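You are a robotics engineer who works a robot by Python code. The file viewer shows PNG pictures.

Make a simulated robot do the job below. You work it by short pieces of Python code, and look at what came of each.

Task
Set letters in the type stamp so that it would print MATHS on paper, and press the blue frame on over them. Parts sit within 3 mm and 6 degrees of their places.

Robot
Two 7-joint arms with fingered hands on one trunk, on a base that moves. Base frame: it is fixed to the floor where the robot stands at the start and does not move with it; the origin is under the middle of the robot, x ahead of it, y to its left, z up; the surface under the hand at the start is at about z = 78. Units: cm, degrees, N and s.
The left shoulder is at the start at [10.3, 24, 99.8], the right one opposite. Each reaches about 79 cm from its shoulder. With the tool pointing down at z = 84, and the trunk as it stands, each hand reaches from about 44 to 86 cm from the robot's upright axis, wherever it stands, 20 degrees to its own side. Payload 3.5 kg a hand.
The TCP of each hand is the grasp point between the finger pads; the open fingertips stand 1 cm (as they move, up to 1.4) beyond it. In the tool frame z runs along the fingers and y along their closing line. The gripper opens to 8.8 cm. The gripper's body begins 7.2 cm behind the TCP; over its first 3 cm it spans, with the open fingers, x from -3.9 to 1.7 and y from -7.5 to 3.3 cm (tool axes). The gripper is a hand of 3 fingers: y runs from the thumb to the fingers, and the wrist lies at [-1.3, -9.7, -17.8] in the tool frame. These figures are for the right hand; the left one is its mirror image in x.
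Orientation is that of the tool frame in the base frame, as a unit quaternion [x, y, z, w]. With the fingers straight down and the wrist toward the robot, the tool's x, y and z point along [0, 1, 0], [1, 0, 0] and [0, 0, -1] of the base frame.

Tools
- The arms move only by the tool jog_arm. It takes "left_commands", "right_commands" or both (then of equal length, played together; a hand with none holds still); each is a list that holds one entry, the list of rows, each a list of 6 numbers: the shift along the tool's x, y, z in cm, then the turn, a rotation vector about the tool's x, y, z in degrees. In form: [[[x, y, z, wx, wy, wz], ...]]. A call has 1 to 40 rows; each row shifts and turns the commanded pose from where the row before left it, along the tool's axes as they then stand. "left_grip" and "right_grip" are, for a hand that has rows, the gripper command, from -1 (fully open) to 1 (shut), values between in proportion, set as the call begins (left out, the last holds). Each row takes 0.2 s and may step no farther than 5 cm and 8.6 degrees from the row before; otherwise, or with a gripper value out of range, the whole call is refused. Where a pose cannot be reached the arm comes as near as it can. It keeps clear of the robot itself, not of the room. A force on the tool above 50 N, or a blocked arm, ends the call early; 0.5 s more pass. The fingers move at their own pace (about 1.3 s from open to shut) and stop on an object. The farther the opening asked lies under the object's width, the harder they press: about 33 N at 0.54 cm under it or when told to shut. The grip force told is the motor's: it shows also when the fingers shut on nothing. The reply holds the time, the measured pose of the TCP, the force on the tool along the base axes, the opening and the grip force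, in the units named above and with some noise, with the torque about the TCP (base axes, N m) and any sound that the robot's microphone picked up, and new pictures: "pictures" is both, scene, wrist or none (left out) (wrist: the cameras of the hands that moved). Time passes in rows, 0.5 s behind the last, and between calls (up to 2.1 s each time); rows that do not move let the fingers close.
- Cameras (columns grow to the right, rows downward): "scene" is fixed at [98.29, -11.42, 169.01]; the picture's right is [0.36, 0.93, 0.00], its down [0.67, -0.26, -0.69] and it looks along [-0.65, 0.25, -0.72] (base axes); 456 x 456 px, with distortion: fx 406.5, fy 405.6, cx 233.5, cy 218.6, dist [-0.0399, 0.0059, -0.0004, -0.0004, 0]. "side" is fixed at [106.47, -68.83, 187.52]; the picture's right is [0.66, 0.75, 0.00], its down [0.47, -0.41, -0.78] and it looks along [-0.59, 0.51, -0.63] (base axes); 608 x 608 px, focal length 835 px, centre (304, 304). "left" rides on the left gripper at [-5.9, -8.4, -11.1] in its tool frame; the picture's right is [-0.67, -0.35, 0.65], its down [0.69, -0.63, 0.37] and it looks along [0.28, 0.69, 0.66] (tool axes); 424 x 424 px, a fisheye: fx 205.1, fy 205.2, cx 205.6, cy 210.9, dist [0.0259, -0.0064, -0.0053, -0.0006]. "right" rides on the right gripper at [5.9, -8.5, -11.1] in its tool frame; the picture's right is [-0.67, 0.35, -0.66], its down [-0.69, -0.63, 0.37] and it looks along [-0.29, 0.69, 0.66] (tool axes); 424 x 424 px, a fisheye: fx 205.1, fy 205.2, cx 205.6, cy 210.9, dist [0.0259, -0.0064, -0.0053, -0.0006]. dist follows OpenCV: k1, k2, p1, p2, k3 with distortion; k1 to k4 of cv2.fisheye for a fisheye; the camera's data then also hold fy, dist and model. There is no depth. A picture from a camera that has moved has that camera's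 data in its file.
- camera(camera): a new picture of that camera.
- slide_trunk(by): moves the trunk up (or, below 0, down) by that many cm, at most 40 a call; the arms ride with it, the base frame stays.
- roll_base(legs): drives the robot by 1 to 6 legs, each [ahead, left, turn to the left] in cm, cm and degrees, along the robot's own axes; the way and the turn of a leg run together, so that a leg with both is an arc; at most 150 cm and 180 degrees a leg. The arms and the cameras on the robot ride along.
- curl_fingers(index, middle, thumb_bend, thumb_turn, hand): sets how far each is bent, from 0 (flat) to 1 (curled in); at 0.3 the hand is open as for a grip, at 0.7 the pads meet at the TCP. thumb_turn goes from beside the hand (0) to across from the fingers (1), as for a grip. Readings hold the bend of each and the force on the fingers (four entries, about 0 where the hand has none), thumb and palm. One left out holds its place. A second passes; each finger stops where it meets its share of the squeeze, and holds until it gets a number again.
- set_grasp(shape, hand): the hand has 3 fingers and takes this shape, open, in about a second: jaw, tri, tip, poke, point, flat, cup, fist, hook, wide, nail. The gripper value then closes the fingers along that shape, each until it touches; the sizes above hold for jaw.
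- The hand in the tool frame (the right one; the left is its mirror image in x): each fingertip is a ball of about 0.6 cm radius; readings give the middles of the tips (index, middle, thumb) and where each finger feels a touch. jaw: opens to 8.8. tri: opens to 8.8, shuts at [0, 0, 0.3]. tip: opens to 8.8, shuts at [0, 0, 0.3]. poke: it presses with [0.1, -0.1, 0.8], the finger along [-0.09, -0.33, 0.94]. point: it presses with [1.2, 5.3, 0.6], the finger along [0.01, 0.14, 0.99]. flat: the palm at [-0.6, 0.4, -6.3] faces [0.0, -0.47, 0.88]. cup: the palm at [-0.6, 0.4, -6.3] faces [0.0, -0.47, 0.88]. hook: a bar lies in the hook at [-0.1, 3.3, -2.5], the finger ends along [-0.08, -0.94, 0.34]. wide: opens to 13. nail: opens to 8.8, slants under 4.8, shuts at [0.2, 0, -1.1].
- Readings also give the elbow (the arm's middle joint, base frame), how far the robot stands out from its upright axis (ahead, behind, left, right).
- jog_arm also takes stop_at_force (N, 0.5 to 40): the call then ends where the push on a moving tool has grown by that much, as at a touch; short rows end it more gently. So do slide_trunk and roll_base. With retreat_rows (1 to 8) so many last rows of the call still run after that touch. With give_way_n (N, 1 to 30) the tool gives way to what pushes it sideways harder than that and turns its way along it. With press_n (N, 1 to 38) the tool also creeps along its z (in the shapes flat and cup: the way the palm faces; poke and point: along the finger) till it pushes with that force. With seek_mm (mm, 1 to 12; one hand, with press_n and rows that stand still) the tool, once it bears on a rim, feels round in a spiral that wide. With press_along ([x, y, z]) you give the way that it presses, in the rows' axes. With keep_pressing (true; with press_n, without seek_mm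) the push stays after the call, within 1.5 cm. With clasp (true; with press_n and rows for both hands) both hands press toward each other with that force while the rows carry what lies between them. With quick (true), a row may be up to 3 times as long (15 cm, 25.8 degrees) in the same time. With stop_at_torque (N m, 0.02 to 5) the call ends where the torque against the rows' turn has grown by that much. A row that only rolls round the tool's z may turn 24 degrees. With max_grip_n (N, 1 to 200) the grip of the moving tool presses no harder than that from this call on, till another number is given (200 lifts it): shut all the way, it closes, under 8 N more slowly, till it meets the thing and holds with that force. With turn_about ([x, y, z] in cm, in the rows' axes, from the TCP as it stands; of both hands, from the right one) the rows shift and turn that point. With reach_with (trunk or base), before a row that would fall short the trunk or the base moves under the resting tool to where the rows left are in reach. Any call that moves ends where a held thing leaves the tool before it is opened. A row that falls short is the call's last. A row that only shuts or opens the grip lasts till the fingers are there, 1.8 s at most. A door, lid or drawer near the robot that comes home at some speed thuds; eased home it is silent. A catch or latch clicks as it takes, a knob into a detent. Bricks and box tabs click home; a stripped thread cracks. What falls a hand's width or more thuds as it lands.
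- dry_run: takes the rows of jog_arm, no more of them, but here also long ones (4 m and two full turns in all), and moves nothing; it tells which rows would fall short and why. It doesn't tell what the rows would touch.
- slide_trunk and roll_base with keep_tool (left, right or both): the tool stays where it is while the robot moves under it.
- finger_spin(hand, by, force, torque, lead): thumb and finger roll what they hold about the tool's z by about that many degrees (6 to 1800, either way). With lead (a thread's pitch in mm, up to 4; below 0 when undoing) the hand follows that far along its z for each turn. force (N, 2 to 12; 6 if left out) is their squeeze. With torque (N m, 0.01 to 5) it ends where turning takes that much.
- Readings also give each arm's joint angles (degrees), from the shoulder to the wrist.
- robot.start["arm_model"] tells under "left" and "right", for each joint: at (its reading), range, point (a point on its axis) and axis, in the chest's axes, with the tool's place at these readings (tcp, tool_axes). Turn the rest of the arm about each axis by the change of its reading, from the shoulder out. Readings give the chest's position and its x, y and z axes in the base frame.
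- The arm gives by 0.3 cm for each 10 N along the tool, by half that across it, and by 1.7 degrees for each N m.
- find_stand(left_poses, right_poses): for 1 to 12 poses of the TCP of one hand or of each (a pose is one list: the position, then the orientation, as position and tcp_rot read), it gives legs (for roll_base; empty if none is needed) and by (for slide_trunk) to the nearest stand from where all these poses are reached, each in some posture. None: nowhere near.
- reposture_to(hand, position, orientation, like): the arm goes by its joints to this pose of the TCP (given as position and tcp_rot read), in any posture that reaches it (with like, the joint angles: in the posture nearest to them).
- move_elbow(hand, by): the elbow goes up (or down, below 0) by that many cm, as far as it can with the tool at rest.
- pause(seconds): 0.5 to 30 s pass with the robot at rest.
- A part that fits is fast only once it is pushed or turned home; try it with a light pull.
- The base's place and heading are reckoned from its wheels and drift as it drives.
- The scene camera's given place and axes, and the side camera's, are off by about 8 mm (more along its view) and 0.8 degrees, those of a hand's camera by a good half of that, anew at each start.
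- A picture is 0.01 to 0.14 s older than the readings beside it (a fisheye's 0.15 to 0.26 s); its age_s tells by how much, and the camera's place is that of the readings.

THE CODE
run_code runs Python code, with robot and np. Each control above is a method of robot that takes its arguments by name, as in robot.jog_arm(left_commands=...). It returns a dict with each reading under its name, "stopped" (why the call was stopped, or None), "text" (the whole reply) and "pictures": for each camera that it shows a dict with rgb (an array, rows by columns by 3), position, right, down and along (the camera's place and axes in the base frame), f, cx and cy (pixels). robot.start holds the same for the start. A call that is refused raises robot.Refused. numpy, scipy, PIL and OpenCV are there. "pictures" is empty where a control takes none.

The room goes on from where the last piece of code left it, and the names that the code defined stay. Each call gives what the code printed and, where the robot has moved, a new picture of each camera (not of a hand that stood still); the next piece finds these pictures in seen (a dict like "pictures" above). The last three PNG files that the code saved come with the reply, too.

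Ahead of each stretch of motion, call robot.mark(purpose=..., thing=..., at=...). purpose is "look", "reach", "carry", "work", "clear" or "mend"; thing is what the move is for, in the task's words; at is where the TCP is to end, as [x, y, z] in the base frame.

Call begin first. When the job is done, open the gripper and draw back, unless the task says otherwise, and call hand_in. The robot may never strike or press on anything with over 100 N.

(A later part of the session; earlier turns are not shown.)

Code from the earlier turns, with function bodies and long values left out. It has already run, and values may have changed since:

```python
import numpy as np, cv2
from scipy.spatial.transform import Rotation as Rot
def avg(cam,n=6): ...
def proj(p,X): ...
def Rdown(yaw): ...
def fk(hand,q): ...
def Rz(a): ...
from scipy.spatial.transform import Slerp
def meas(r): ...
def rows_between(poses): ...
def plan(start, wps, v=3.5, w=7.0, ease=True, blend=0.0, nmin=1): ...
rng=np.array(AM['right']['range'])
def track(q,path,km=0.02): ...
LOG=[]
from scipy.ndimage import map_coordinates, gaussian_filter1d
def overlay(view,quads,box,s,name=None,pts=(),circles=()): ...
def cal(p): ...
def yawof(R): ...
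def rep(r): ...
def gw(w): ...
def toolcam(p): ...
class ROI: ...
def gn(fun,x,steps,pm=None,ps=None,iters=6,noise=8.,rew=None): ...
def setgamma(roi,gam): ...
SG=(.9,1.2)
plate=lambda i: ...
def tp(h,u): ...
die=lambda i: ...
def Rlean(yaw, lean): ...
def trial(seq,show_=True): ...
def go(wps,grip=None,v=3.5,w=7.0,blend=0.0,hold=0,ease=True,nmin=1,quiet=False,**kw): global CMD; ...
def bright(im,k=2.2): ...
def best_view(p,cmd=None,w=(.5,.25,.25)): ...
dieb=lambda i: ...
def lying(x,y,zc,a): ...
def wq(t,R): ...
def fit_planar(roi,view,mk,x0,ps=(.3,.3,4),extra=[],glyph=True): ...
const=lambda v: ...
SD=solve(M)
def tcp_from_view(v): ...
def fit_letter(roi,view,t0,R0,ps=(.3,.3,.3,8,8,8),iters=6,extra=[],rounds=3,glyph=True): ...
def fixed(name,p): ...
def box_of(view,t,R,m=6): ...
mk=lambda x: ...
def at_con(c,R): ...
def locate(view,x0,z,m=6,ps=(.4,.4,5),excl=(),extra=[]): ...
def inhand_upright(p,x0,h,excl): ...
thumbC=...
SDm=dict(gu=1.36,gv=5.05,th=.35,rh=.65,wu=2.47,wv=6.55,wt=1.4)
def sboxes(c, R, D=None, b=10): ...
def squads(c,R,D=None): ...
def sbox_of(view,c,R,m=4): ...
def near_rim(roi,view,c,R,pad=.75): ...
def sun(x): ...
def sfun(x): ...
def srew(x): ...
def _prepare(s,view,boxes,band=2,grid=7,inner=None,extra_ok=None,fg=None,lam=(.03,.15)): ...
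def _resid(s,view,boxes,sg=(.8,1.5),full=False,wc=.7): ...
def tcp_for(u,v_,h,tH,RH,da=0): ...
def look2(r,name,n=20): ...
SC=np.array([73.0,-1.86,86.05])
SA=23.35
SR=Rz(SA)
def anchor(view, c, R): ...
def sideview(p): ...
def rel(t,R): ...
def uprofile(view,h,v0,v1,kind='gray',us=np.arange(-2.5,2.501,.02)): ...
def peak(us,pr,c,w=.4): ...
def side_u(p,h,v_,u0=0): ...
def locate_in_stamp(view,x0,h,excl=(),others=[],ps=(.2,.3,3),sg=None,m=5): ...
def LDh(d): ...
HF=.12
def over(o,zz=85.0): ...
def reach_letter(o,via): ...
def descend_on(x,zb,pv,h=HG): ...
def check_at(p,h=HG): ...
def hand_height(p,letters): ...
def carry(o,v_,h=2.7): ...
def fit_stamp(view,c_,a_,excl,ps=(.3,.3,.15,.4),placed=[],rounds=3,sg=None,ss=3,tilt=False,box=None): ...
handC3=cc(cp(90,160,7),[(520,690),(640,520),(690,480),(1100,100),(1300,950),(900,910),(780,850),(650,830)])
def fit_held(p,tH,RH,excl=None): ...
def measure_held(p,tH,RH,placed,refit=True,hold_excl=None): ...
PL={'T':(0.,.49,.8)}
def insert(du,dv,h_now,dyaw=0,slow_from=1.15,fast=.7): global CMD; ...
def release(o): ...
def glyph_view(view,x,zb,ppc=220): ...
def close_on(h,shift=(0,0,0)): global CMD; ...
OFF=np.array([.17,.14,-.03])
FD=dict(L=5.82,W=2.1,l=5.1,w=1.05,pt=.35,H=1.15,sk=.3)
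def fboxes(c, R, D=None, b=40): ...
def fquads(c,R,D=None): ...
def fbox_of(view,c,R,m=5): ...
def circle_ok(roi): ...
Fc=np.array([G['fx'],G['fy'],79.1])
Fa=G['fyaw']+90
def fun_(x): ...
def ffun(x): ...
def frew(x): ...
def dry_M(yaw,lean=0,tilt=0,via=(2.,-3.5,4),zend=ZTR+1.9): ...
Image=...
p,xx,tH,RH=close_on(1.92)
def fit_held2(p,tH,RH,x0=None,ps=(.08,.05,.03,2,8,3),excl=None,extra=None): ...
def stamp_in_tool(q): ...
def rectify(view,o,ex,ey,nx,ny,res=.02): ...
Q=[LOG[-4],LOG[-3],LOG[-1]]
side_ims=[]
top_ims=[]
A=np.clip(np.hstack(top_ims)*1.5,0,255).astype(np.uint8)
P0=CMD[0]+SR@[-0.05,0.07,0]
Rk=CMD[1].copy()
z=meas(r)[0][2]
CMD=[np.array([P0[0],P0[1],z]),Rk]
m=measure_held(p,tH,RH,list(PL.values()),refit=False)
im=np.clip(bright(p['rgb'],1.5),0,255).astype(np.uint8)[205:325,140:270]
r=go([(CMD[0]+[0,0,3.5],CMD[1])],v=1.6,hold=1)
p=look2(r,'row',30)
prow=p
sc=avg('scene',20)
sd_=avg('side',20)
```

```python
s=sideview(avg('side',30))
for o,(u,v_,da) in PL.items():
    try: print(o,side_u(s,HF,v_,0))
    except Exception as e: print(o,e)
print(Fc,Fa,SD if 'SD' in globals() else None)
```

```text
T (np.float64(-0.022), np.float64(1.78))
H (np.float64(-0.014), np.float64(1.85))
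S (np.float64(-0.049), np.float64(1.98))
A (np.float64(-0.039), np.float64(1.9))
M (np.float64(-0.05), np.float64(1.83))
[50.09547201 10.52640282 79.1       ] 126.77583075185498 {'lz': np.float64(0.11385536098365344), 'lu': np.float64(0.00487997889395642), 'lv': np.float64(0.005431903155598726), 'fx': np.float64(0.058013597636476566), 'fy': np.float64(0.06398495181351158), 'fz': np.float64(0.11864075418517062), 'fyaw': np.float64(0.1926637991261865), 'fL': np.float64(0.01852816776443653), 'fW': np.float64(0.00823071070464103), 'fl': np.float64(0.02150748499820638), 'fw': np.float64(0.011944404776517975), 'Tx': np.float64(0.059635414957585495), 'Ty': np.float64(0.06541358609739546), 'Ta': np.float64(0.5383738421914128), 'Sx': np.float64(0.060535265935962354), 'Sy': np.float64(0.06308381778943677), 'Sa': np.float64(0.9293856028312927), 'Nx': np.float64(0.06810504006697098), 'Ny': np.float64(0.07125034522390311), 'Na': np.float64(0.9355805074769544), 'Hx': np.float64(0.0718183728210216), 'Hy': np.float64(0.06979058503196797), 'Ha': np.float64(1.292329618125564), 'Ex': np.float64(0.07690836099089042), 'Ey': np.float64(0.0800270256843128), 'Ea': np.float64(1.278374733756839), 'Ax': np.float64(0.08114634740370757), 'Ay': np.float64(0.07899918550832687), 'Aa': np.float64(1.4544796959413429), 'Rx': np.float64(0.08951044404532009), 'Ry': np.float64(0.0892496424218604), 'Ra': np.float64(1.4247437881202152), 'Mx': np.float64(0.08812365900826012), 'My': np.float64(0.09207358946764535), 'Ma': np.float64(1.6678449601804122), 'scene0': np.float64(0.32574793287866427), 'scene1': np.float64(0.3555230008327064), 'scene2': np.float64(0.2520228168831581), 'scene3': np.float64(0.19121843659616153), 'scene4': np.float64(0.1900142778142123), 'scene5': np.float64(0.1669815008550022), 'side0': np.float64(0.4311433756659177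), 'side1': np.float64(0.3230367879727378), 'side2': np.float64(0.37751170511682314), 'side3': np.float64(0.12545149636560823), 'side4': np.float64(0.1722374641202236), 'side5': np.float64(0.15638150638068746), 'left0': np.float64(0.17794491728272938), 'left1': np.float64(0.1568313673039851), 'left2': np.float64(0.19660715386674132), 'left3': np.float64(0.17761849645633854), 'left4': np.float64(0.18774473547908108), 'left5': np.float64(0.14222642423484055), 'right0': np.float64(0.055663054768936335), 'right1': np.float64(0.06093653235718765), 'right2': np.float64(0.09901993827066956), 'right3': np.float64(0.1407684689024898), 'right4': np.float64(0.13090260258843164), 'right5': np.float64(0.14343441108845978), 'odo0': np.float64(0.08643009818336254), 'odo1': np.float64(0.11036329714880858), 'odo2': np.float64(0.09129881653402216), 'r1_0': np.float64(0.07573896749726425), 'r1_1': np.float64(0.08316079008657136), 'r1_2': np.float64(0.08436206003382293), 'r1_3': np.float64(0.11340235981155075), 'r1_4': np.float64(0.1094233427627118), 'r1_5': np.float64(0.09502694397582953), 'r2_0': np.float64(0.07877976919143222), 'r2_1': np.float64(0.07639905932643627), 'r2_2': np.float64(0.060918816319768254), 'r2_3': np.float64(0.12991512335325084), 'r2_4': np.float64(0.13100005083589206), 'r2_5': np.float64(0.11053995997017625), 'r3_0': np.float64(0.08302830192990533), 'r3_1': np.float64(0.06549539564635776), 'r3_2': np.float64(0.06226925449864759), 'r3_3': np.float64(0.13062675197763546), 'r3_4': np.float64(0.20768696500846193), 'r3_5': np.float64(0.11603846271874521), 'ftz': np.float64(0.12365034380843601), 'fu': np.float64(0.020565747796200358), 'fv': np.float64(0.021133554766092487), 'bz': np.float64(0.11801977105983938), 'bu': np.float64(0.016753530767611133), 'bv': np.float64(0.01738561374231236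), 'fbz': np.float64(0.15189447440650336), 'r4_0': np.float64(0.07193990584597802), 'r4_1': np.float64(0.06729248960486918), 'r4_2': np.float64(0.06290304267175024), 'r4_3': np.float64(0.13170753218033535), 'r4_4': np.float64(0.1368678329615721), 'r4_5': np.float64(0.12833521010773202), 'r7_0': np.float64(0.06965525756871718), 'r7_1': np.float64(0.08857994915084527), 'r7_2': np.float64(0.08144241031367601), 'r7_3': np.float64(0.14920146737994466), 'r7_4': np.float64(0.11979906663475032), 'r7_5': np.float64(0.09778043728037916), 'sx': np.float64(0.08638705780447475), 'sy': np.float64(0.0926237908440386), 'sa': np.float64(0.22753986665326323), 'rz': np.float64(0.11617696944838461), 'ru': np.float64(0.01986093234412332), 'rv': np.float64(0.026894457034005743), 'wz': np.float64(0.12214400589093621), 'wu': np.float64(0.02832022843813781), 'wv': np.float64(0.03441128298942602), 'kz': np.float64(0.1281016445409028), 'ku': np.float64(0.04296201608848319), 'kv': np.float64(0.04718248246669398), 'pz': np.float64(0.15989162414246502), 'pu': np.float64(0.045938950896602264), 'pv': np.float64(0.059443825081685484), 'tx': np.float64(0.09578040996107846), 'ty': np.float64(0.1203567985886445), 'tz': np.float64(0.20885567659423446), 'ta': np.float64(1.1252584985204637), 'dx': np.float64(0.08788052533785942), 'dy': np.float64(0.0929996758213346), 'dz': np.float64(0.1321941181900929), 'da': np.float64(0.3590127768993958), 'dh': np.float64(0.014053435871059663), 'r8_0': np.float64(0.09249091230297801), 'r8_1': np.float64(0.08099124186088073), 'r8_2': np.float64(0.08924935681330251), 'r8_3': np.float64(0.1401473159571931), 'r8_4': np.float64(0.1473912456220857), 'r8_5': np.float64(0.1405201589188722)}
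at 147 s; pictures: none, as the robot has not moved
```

```python
for yaw in (127,-53):
    Pf=np.array([50.15,10.42,79.0])+Rdown(yaw)@[.2,0,0]
    Rm_=Slerp([0,1],Rot.from_matrix([CMD[1],Rdown(yaw)]))(.85).as_matrix()
    wps=[(Pf+[3,-1.2,9],Rm_),(Pf+[0,0,5],Rdown(yaw)),(Pf,Rdown(yaw))]
    rows=rows_between(plan(CMD,wps,3.5,8,blend=1)); print(yaw,len(rows),robot.dry_run(right_commands=[rows])['text'])
```

```text
127 17 every row is in reach
right fingertips at the last pose, as now bent (base frame): [[48.2, 11.7, 78.6], [49.4, 12.6, 78.7], [51.1, 8.5, 78.8]]
-53 13 every row is in reach
right fingertips at the last pose, as now bent (base frame): [[51.8, 9.2, 78.5], [50.6, 8.3, 78.6], [48.8, 12.3, 78.8]]
at 147 s; pictures: scene, side
```

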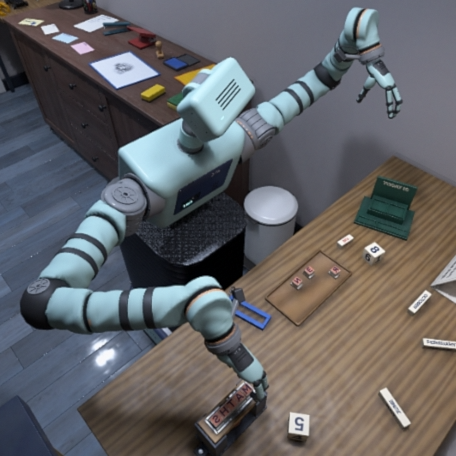

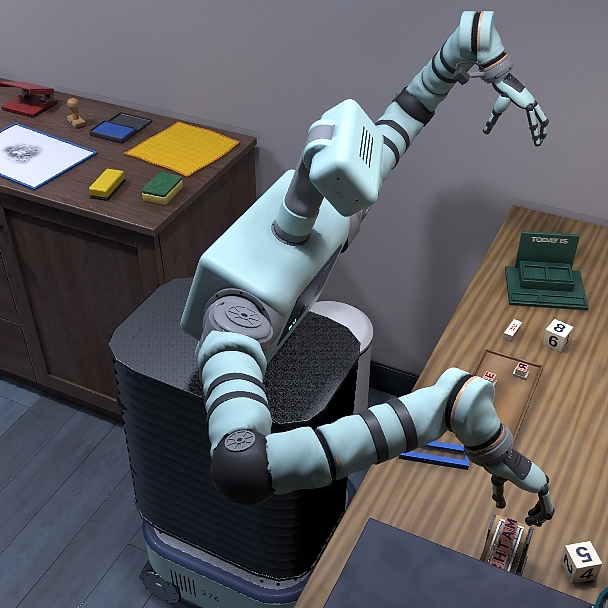

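```python
rr=prow['reading']; cP=np.array(rr['chest position']); cR=np.array(rr['chest axes']).T; q0=np.array(rr['right_joint angles'],float)
print(rng.T)
pf,Rf,_=fk('right',q0); print(cR@pf+cP)
for yaw in (127,-53):
    Pf=np.array([50.15,10.42,79.0])+Rdown(yaw)@[.2,0,0]
    Rm_=Slerp([0,1],Rot.from_matrix([CMD[1],Rdown(yaw)]))(.85).as_matrix()
    wps=[(Pf+[3,-1.2,9],Rm_),(Pf+[0,0,5],Rdown(yaw)),(Pf,Rdown(yaw))]
    out=track(q0.copy(),plan(CMD,wps,3.5,8,blend=1))
    print(yaw)
    for q,e,el in out[::2]+[out[-1]]: print('  ',q.round(0),round(e,2),el.round(0))
```

```text
[[ -66.  -23. -147.    2. -164. -164. -172.]
 [ 170.  147.  147.  144.  164.  164.  172.]]
[71.10890322  1.83002052 92.08736641]
127
   [ 96.  83. -61. 107.  98. -85.  76.] 0.0 [ 51. -28. 106.]
   [ 94.  85. -59. 110. 100. -80.  66.] 0.0 [ 50. -29. 106.]
   [ 90.  86. -56. 113. 104. -74.  50.] 0.0 [ 50. -30. 105.]
   [ 87.  86. -54. 116. 111. -70.  34.] 0.0 [ 50. -30. 105.]
   [ 85.  85. -51. 117. 119. -69.  19.] 0.0 [ 50. -30. 104.]
   [ 84.  82. -50. 118. 126. -71.   6.] 0.0 [ 51. -29. 103.]
   [ 83.  78. -49. 118. 133. -76.  -5.] 0.0 [ 52. -28. 102.]
   [ 81.  72. -50. 118. 136. -80. -15.] 0.0 [ 53. -26.  99.]
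   [ 76.  68. -52. 118. 131. -78. -21.] 0.0 [ 53. -25.  96.]
   [ 74.  67. -52. 117. 129. -77. -22.] 0.0 [ 53. -25.  95.]
-53
   [ 96.  83. -61. 107.  98. -85.  76.] 0.0 [ 51. -28. 106.]
   [100.  81. -65. 113.  97. -95.  97.] 0.0 [ 51. -27. 106.]
   [ 108.   76.  -73.  120.  103. -111.  130.] 0.0 [ 53. -24. 108.]
   [ 119.   69.  -86.  123.  116. -123.  161.] 0.0 [ 53. -20. 111.]
   [ 150.   53. -121.  122.  124.  -99.  172.] 0.01 [ 48. -12. 122.]
   [ 165.   29. -139.  119.  139.  -75.  172.] 0.0 [ 40.  -1. 126.]
   [ 163.   15. -145.  117.  144.  -61.  172.] 0.0 [ 38.   5. 124.]
   [ 162.   13. -146.  117.  143.  -58.  172.] 0.0 [ 38.   6. 123.]
at 147 s; pictures: none, as the robot has not moved
```

```python
YF=126.8
Pf=np.array([50.15,10.42,79.05])+Rdown(YF)@[.05,0,0]
robot.mark(purpose="reach",thing="blue frame",at=Pf.round(1).tolist())
Rm_=Slerp([0,1],Rot.from_matrix([CMD[1],Rdown(YF)]))(.85).as_matrix()
wps=[(Pf+[3,-1.2,8.5],Rm_),(Pf+[0,0,4],Rdown(YF))]
r=go(wps,grip=gw(5.9),v=3.5,w=8,blend=1,hold=2)
p=look2(r,'overF',30)
v=cal(best_view(p))
c0=np.array([50.15,10.42,79.1])
overlay(v,fquads(c0,Rz(YF)),(80,140,330,400),4,'a.png')
s=sideview(avg('side',20)); Image.fromarray(np.clip(s['rgb'],0,255).astype(np.uint8)[400:490,385:490]).resize((1050,900),Image.BICUBIC).save('b.png')
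```

```text
t 150.7 stopped None pos [49.7  10.5  82.92] cmd [50.11 10.39 83.05] yaw 126.4 z [-0.001  0.004 -1.   ] F [-0.1, -0.2, -0.2] w 5.82 gf 0.0
   tips [[0.55, 3.46, 0.36], [-0.98, 3.48, 0.27], [-0.07, -3.54, 0.23]] ff [0.0, 0.0, 0.0, 0.1, 0.0, 0.0] q [79.9, 70.7, -52.0, 119.7, 134.3, -77.9, -19.2] el [52.91, -25.42, 98.54]
   >> right_mean force: [-0.13, -0.27, 0.27]
   >> right joints allow a turn about the tool's z of: [80.0, -50.0]
at 151 s; pictures: scene, right, side, a.png, b.png
```

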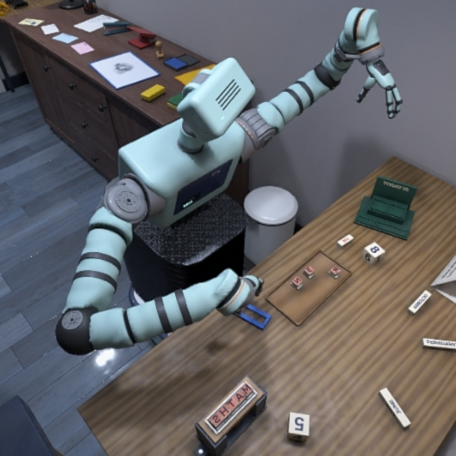

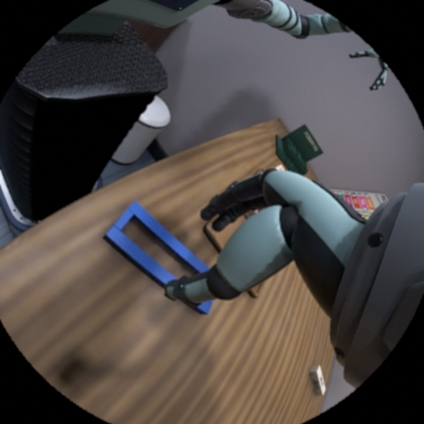

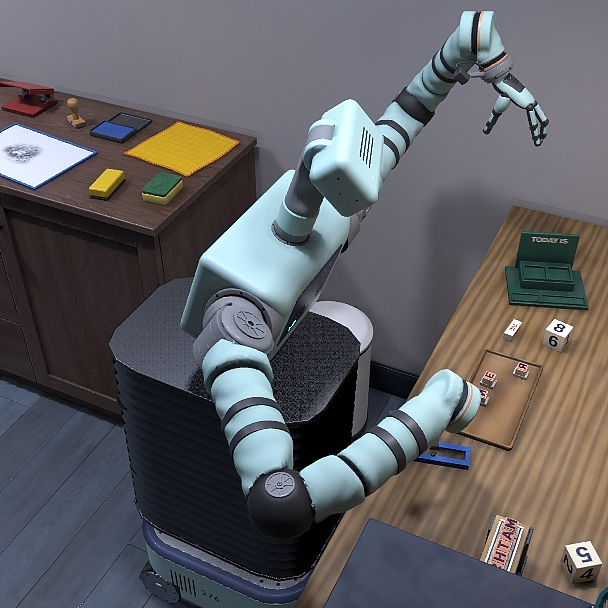

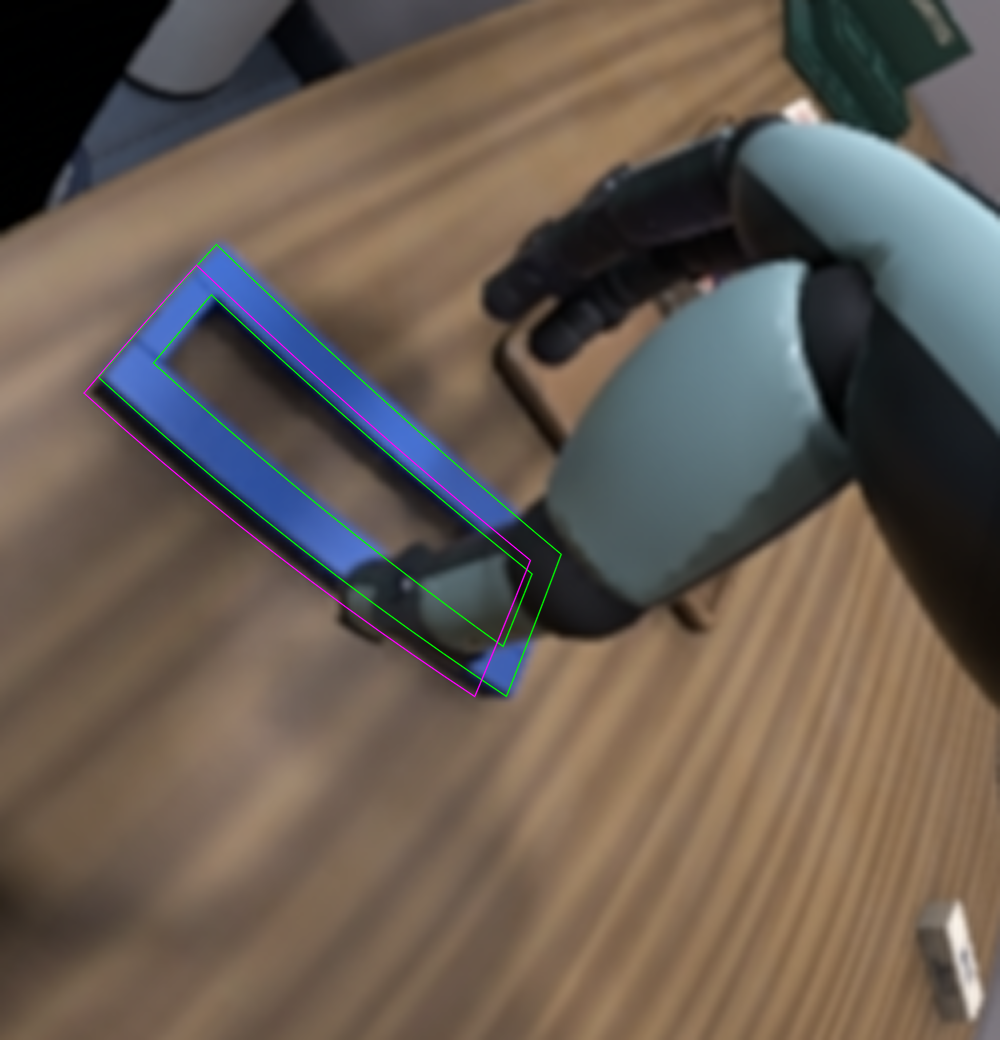

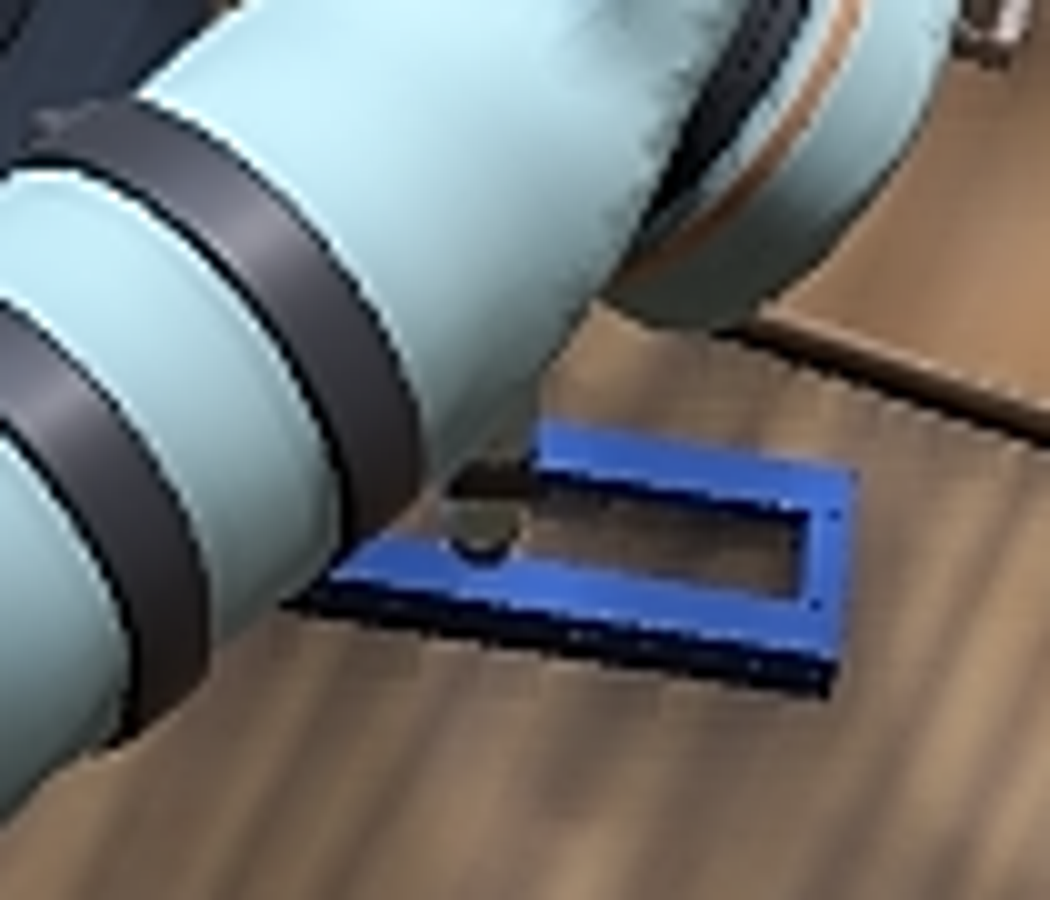

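```python
print(np.array(thumbC).round(0).tolist()); print(np.array(handC3).round(0).tolist()); print(SDm,SG)
thumbF=np.array([(325,590),(365,540),(420,530),(510,495),(535,485),(550,425),(610,345),(700,260),(1000,250),(1000,730),(850,500),(655,625),(600,650),(530,652),(470,672),(420,655),(370,657),(328,625)])/4+[80,140]
def fit_frame(view,c0,R0,excl,ps=(.3,.3,.2,.5,.5,1.5),D=None,extra=[],rounds=3,inner=[],m=7):
    def tr(x): return c0+R0@x[:3],R0@Rot.from_rotvec(np.radians(x[3:])).as_matrix()
    bx=lambda x:fboxes(*tr(x),D)+extra
    roi=ROI(view,fbox_of(view,c0,R0,m),excl=excl); setgamma(roi,2.2); x=np.zeros(6)
    for k in range(rounds):
        roi.prepare(view,bx(x),inner=inner,grid=9,fg=14,lam=(.01,.01 if k else .1),band=2 if k else 3)
        s_=SG if k else (1.3,1.6)
        x,sd=gn(lambda x:roi.resid(view,bx(x),s_),x,[.03,.03,.05,.4,.4,.3],np.zeros(6),np.array(ps),5,rew=(lambda x:roi.reweight(view,bx(x),s_)) if k else None)
    return tr(x),x,sd,roi.reweight(view,bx(x),SG),roi.show(view,bx(x),SG,3)
(c,R),x_,sd,rms,im=fit_frame(v,c0,Rz(YF),[thumbF],ps=(.3,.3,.2,.3,.3,1.5))
print(c.round(3),x_.round(2),np.round(sd,3),rms)
P_,RT=tcp_from_view(v); print('TCP',P_.round(2),yawof(RT),'frame in tool',(RT.T@(c-P_)).round(3),(RT.T@R).round(3))
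Image.fromarray(np.uint8(np.clip(np.array(im),0,255))).save('b.png'); overlay(v,fquads(c,R),(95,190,230,325),7,'a.png')
```

```text
[[177.0, 271.0], [178.0, 261.0], [183.0, 255.0], [193.0, 253.0], [206.0, 254.0], [216.0, 251.0], [219.0, 245.0], [222.0, 235.0], [250.0, 235.0], [250.0, 295.0], [177.0, 295.0]]
[[164.0, 258.0], [181.0, 234.0], [188.0, 228.0], [247.0, 174.0], [275.0, 295.0], [218.0, 290.0], [201.0, 281.0], [182.0, 278.0]]
{'gu': 1.42, 'gv': 5.15, 'th': 0.315, 'rh': 0.8, 'wu': 2.44, 'wv': 6.55, 'wt': 1.4} (0.9, 1.2)
[50.194 10.467 79.256] [ 0.01 -0.06  0.16  0.27  0.32  0.08] [0.01  0.005 0.017 0.142 0.139 0.083] 1.7321842938117487
TCP [49.92 10.43 83.01] 126.49758970151731 frame in tool [-0.239 -0.146  3.754] [[ 0.007  1.    -0.005]
 [ 1.    -0.007  0.01 ]
 [ 0.01  -0.005 -1.   ]]
at 151 s; pictures: b.png, a.png
```

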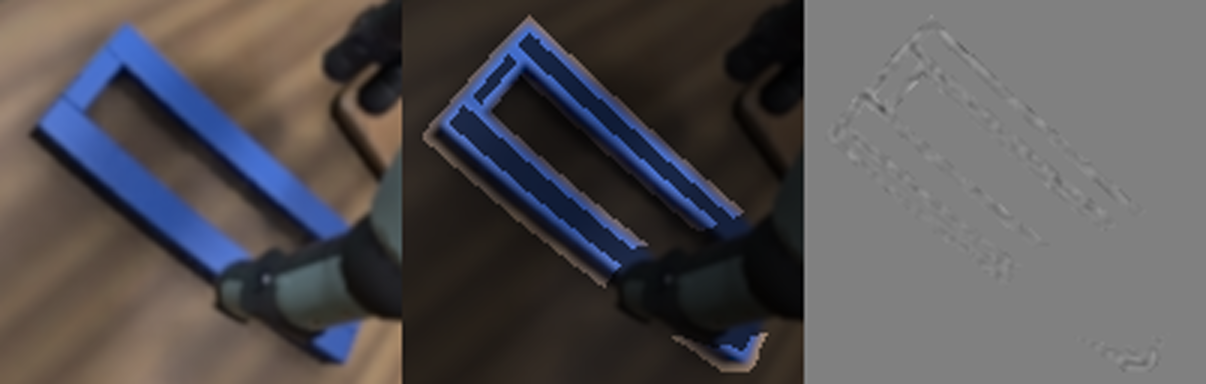

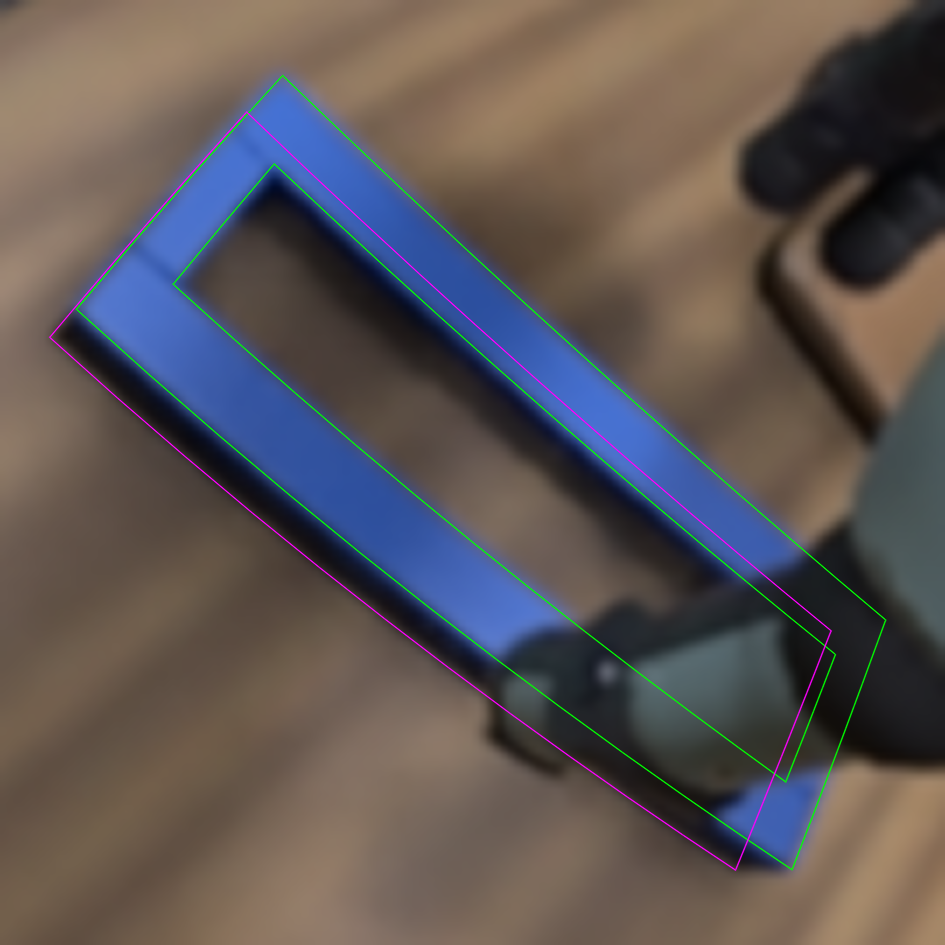

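```python
Rk=Rdown(YF+0.4)
tgt=CMD[0]+RT@[-0.28,-0.08,0]-[0,0,3.83]
r=go([(tgt+[0,0,1.8],Rk),(tgt,Rk)],v=.9,stop_at_force=4,hold=2)
p=look2(r,'atF',24)
vt=toolcam(p); RFt=np.array([[0,1,0],[1,0,0],[0,0,-1.]])
(cF,RF),x_,sd,rms,im=fit_frame(vt,np.array([.04,-.07,-.08]),RFt,[thumbF,np.array([(195,205),(240,175),(270,200),(240,240),(205,236),(198,222)])],ps=(.3,.3,.2,.5,.5,1.5))
print(cF.round(3),x_.round(2),rms); overlay(vt,fquads(cF,RF),(100,160,260,330),6,'a.png')
```

```text
t 153.1 stopped None pos [50.14 10.44 79.24] cmd [50.38 10.49 79.22] yaw 126.8 z [ 0.001  0.003 -1.   ] F [-0.2, 0.4, -0.8] w 5.82 gf 0.0
   tips [[0.55, 3.46, 0.36], [-0.98, 3.48, 0.27], [-0.07, -3.54, 0.23]] ff [0.0, 0.1, 0.0, 0.0, 0.1, 0.0] q [75.4, 68.5, -53.2, 118.0, 129.5, -76.0, -22.9] el [52.84, -25.25, 96.38]
   >> right_mean force: [0.06, -0.17, -0.24]
   >> right joints allow a turn about the tool's z of: [120.0, -70.0]
[0.135 0.088 0.087] [ 0.16  0.1  -0.17 -0.23  0.45 -0.42] 1.7830472674611413
at 153 s; pictures: scene, right, side, a.png
```

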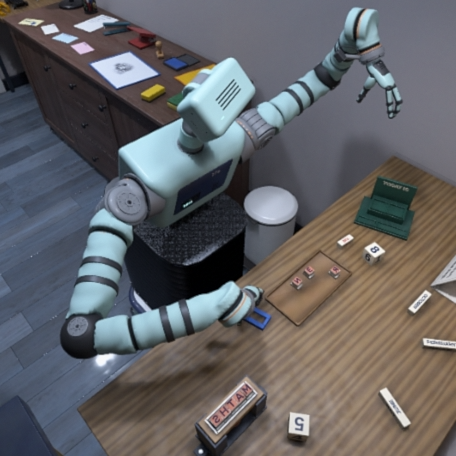

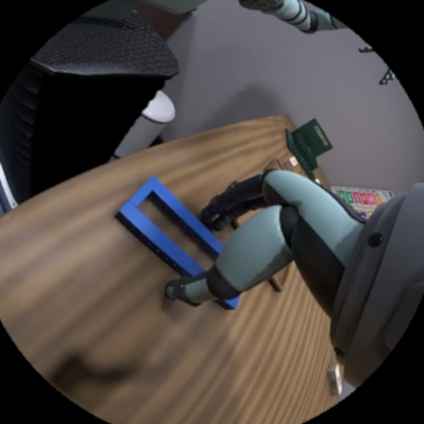

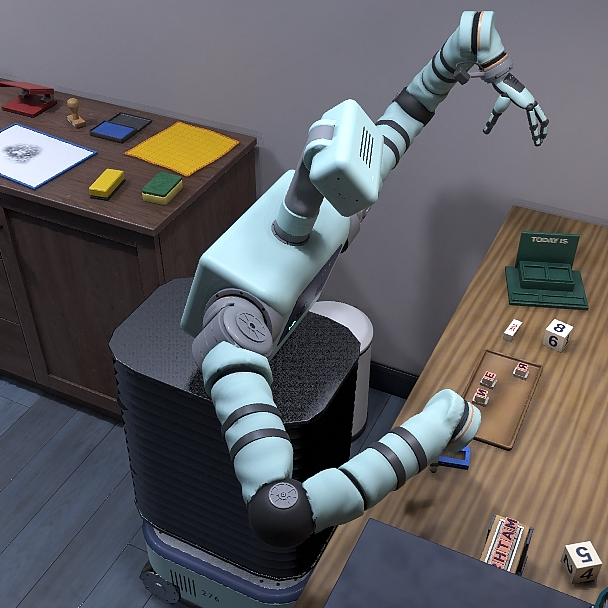

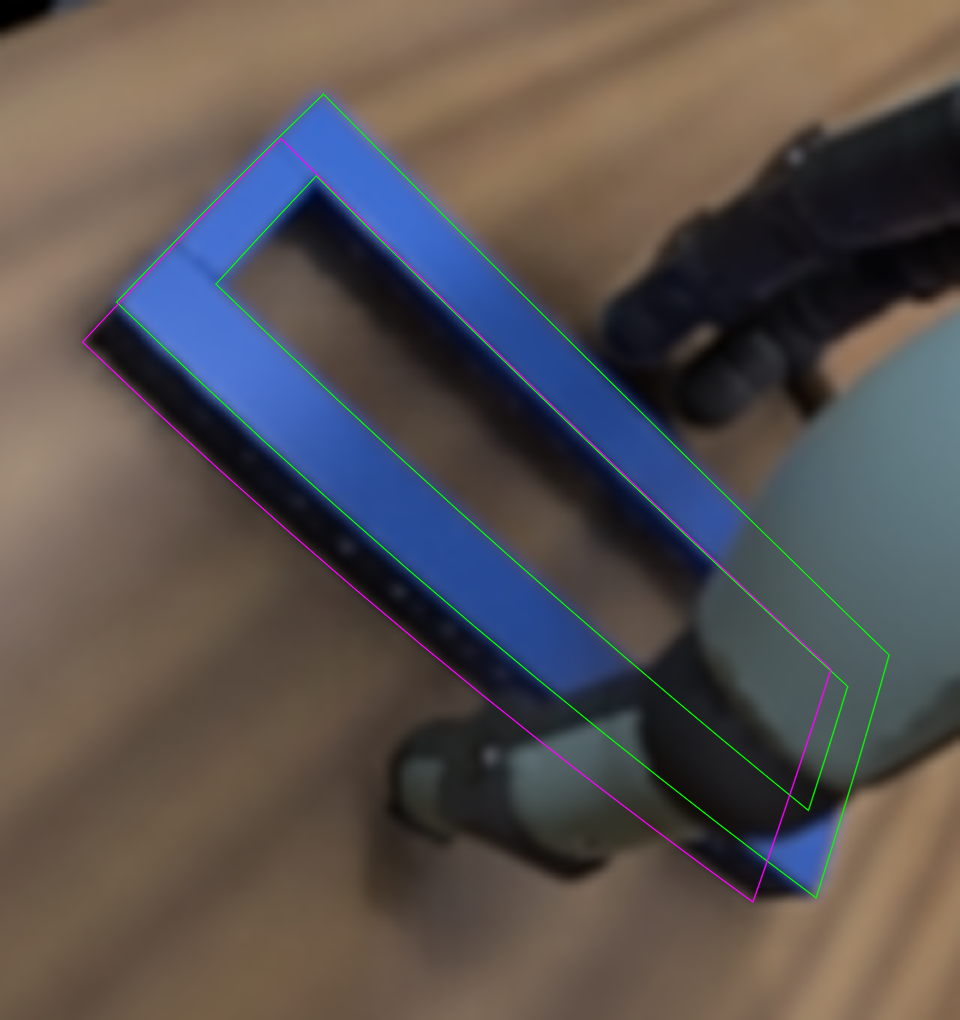

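```python
shift=[0.06,0.1,0.2]
r=robot.jog_arm(right_commands=[[shift+[0.]*3]+[[0.]*6]*5],right_grip=1.,max_grip_n=12); CMD[0]=CMD[0]+CMD[1]@np.array(shift,float); rep(r)
p=look2(r,'gF',30)
Image.fromarray(np.clip(bright(p['rgb'],1.3),0,255).astype(np.uint8)[160:330,100:260]).resize((160*6,170*6),Image.BICUBIC).save('b.png')
```

```text
t 154.8 stopped None pos [50.16 10.46 79.09] cmd [50.27 10.54 79.02] yaw 126.8 z [ 0.001  0.003 -1.   ] F [0.4, -0.5, -0.2] w 3.65 gf 12.6
   tips [[0.45, 2.51, 0.34], [-0.98, 2.36, 0.29], [-0.02, -2.63, 0.23]] ff [6.6, 3.9, 0.1, 0.0, 10.4, 0.0] q [75.1, 68.3, -53.3, 118.1, 129.0, -75.8, -22.9] el [53.09, -25.53, 95.91]
   >> right_mean force: [-0.03, 0.12, -0.01]
   >> right_touch: [[0.49, 2.1, 0.28], [-1.01, 2.02, 0.37], [0.02, -2.22, 0.26]]
   >> right joints allow a turn about the tool's z of: [120.0, -70.0]
at 155 s; pictures: scene, right, side, b.png
```

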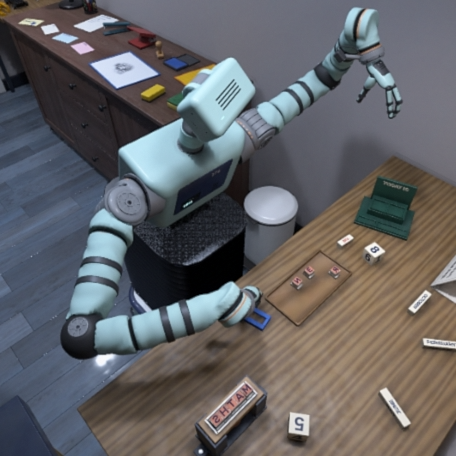

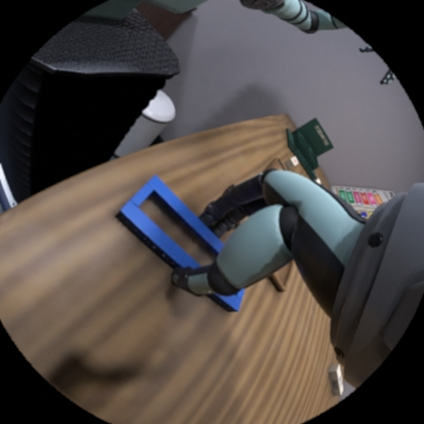

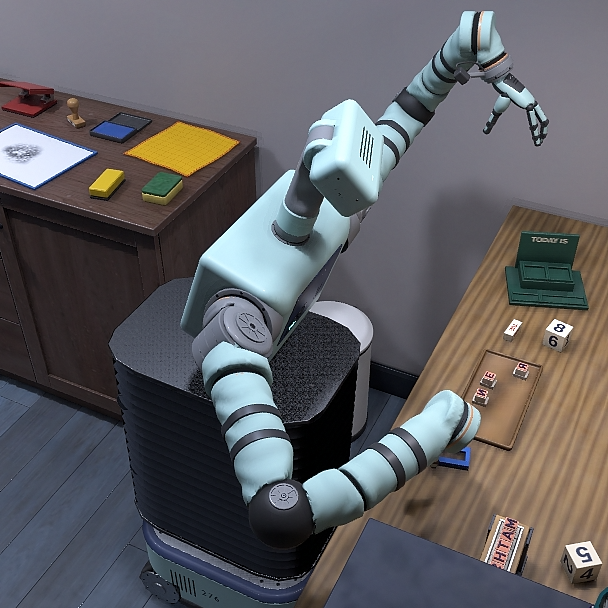

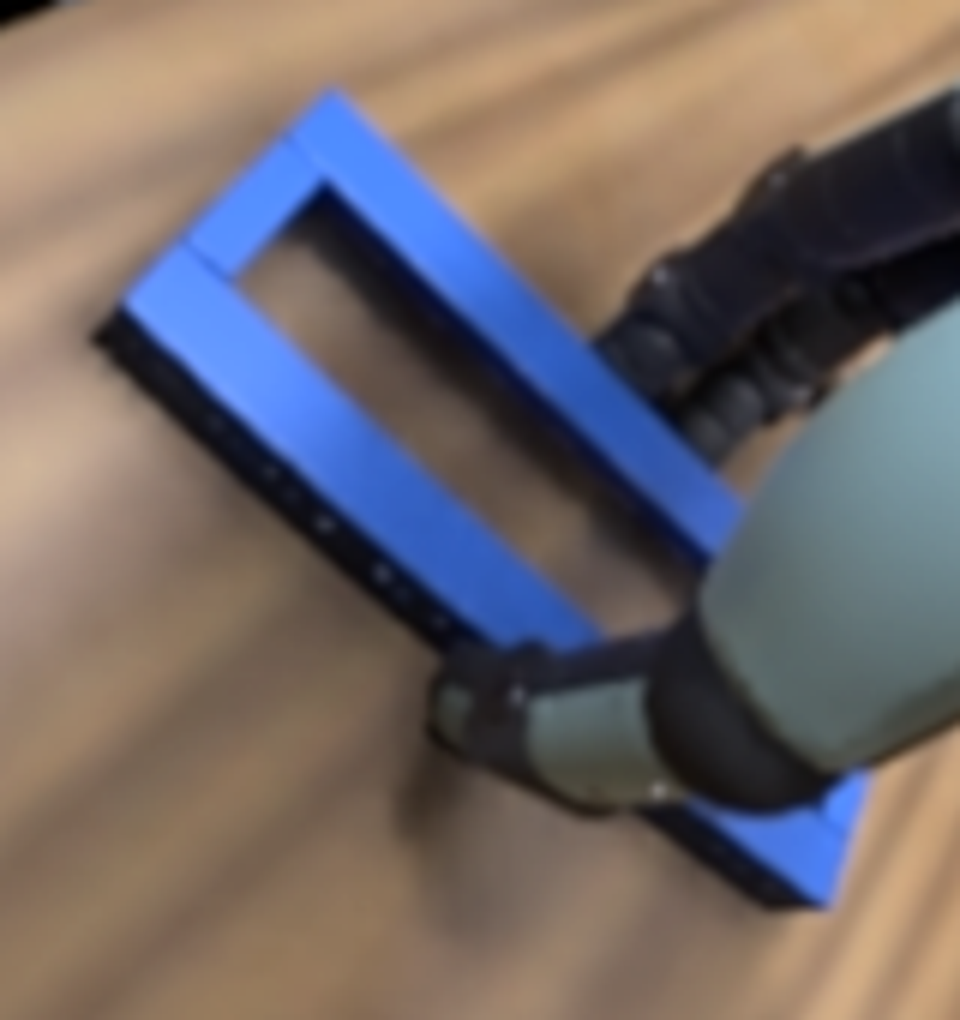

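```python
thumbFC=np.array([(415,690),(435,635),(520,625),(560,632),(645,612),(682,585),(688,555),(732,475),(805,395),(960,285),(960,745),(868,785),(822,820),(760,830),(690,817),(590,830),(497,790),(420,750)])/6+[100,160]
vt=toolcam(p)
(cF,RF),x_,sd,rms,im=fit_frame(vt,np.array([.04,-.07,-.08]),RFt,[thumbFC],ps=(.3,.3,.2,1,1,1.5))
print(cF.round(3),x_.round(2),np.round(sd,3),rms); overlay(vt,fquads(cF,RF),(100,160,260,330),6,'a.png')
Image.fromarray(np.uint8(np.clip(np.array(im),0,255))).save('b.png')
cF0,RF0=cF.copy(),RF.copy(); pgF=p
Pr,Rr=meas(p['reading']); print('frame world',(Pr+Rr@cF).round(2),(Rr@RF).round(4))
def tcp_for_frame(u,v_,hb,cF,RF,da=0):
    R_=Rz(SA+da)@RF.T; return SC+SR@[u,v_,hb+FD['H']]-R_@cF,R_
PF,RFw=tcp_for_frame(0,0,2.9,cF,RF); print(PF,yawof(RFw),RFw[:,2])
print(OFF)
```

```text
[ 0.091 -0.092 -0.248] [-0.02  0.05  0.17  0.25  1.07 -0.53] [0.008 0.003 0.011 0.116 0.112 0.082] 2.068200105571346
frame world [50.14 10.33 79.34] [[-0.5919 -0.806  -0.0089]
 [ 0.8058 -0.592   0.0151]
 [-0.0174  0.0018  0.9998]]
[73.12514948 -1.90490058 89.88426383] 23.886345499556185 [ 0.01891972  0.00344775 -0.99981506]
[ 0.17  0.14 -0.03]
at 155 s; pictures: a.png, b.png
```

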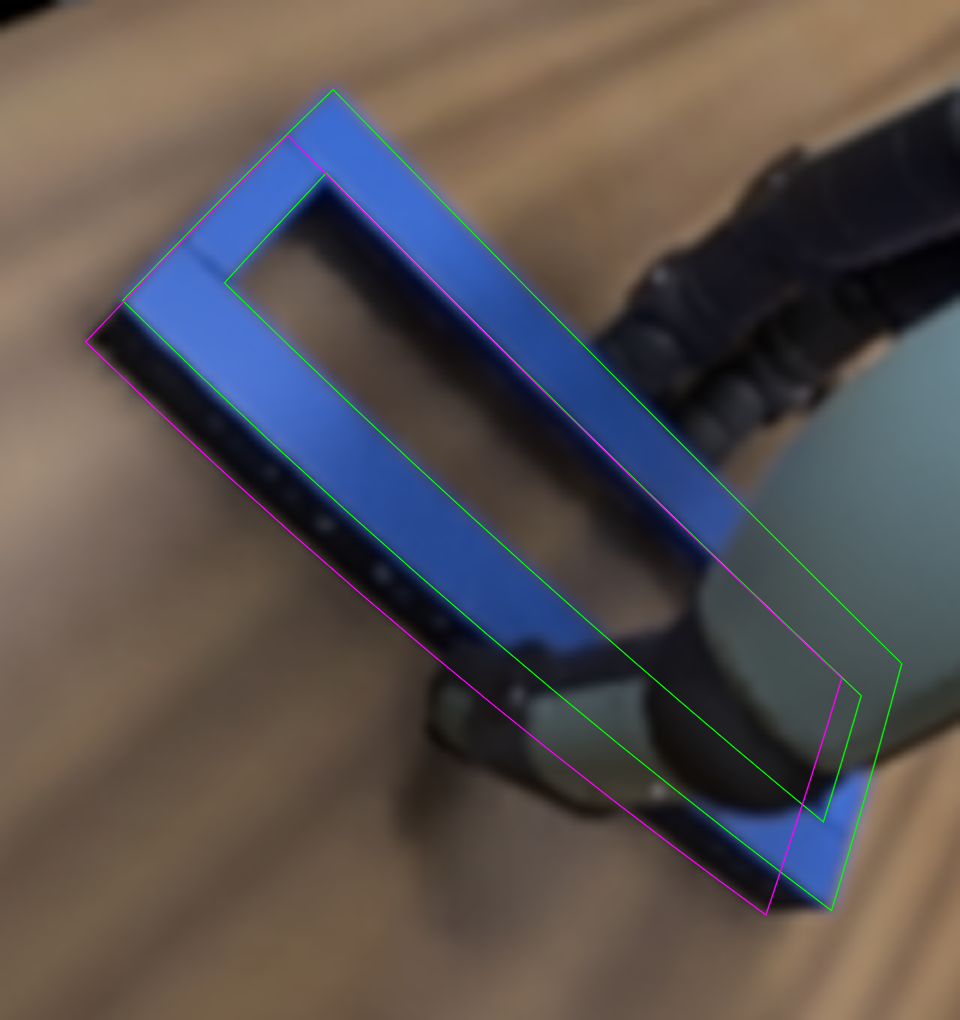

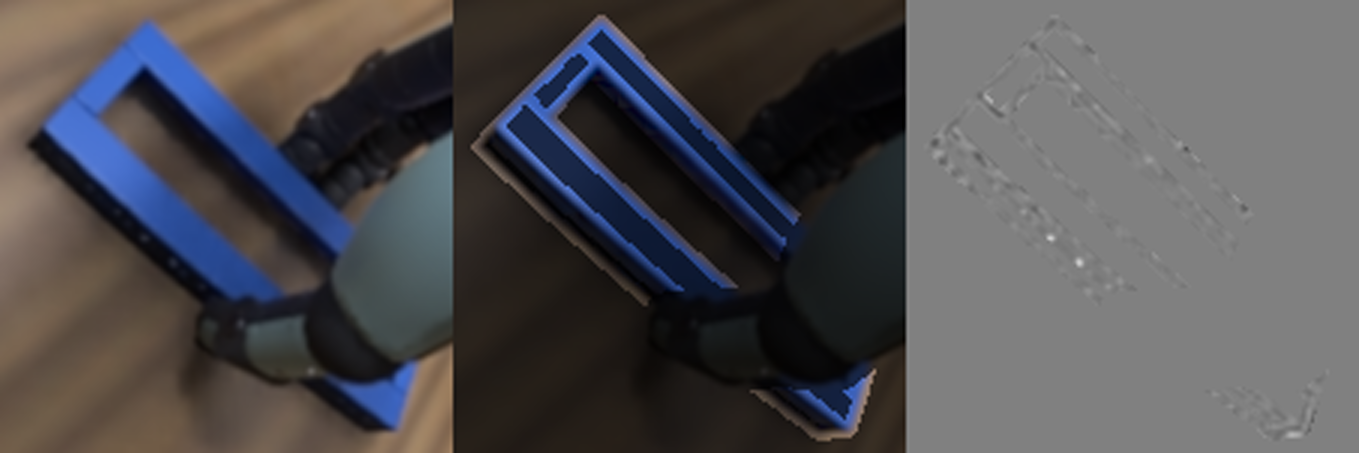

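```python
(cF,RF),x_,sd,rms,im=fit_frame(vt,np.array([.1,-.03,-.1]),Rr.T@Rz(YF+.0),[thumbFC],ps=(.3,.3,.2,.02,.02,1.5))
print(cF.round(3),x_.round(2),np.round(sd,3),rms); cF0,RF0=cF.copy(),RF.copy()
PF,RFw=tcp_for_frame(0,0,2.9,cF,RF); PF=PF+OFF; print(PF,yawof(RFw),RFw[:,2])
RFw=Rdown(yawof(RFw))
sl=Slerp([0,1],Rot.from_matrix([CMD[1],RFw])); a=CMD[0]; d=PF-a
mid=a+.5*d; mid[2]=PF[2]+1.3; end=a+.95*d; end[2]=PF[2]+1.8
wps=[(a+[0,0,3.5],CMD[1]),(mid,sl(.55).as_matrix()),(end,RFw),(PF,RFw)]
dr=robot.dry_run(right_commands=[rows_between(plan(CMD,wps,3.0,7,blend=.9))])['text']; print(dr[:200])
if 'every row' in dr:
    robot.mark(purpose="carry",thing="blue frame",at=(PF-[0,0,2.9]).round(1).tolist())
    r=go(wps,v=3.0,w=7,blend=.9,hold=2)
    p=look2(r,'Fhover',30)
    Image.fromarray(np.clip(bright(p['rgb'],1.3),0,255).astype(np.uint8)[160:340,90:270]).resize((180*6,180*6),Image.BICUBIC).save('a.png')
    s=sideview(avg('side',24)); Image.fromarray(np.clip(s['rgb'],0,255).astype(np.uint8)[490:590,465:555]).resize((900,1000),Image.BICUBIC).save('b.png')
```

```text
[ 0.086 -0.025 -0.156] [ 0.   -0.01  0.06 -0.01  0.02 -0.58] [0.008 0.003 0.011 0.02  0.02  0.049] 2.126087643657147
[73.2283464  -1.78804278 89.94414053] 23.96362722095593 [ 0.00236849 -0.00151592 -0.99999605]
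every row is in reach
right fingertips at the last pose, as now bent (base frame): [[75.0, -0.6, 89.6], [75.6, -1.9, 89.6], [70.6, -3.0, 89.7]]
t 159.1 stopped None pos [72.98 -2.   89.96] cmd [73.23 -1.79 89.94] yaw 24.0 z [ 0.004 -0.001 -1.   ] F [0.3, 0.6, 0.2] w 3.5 gf 12.0
   tips [[0.51, 2.32, 0.26], [-0.85, 2.46, 0.35], [0.15, -2.61, 0.31]] ff [7.5, 4.2, 0.0, 0.1, 11.7, 0.0] q [88.0, 89.3, -57.1, 106.7, 97.6, -77.7, 65.7] el [48.85, -31.32, 105.5]
   >> right_mean force: [0.1, -0.21, -0.75]
   >> right_touch: [[0.47, 1.95, 0.3], [-0.92, 2.02, 0.34], [0.09, -2.15, 0.24]]
   >> right joints allow a turn about the tool's z of: [80.0, -100.0]
at 159 s; pictures: scene, right, side, a.png, b.png
```

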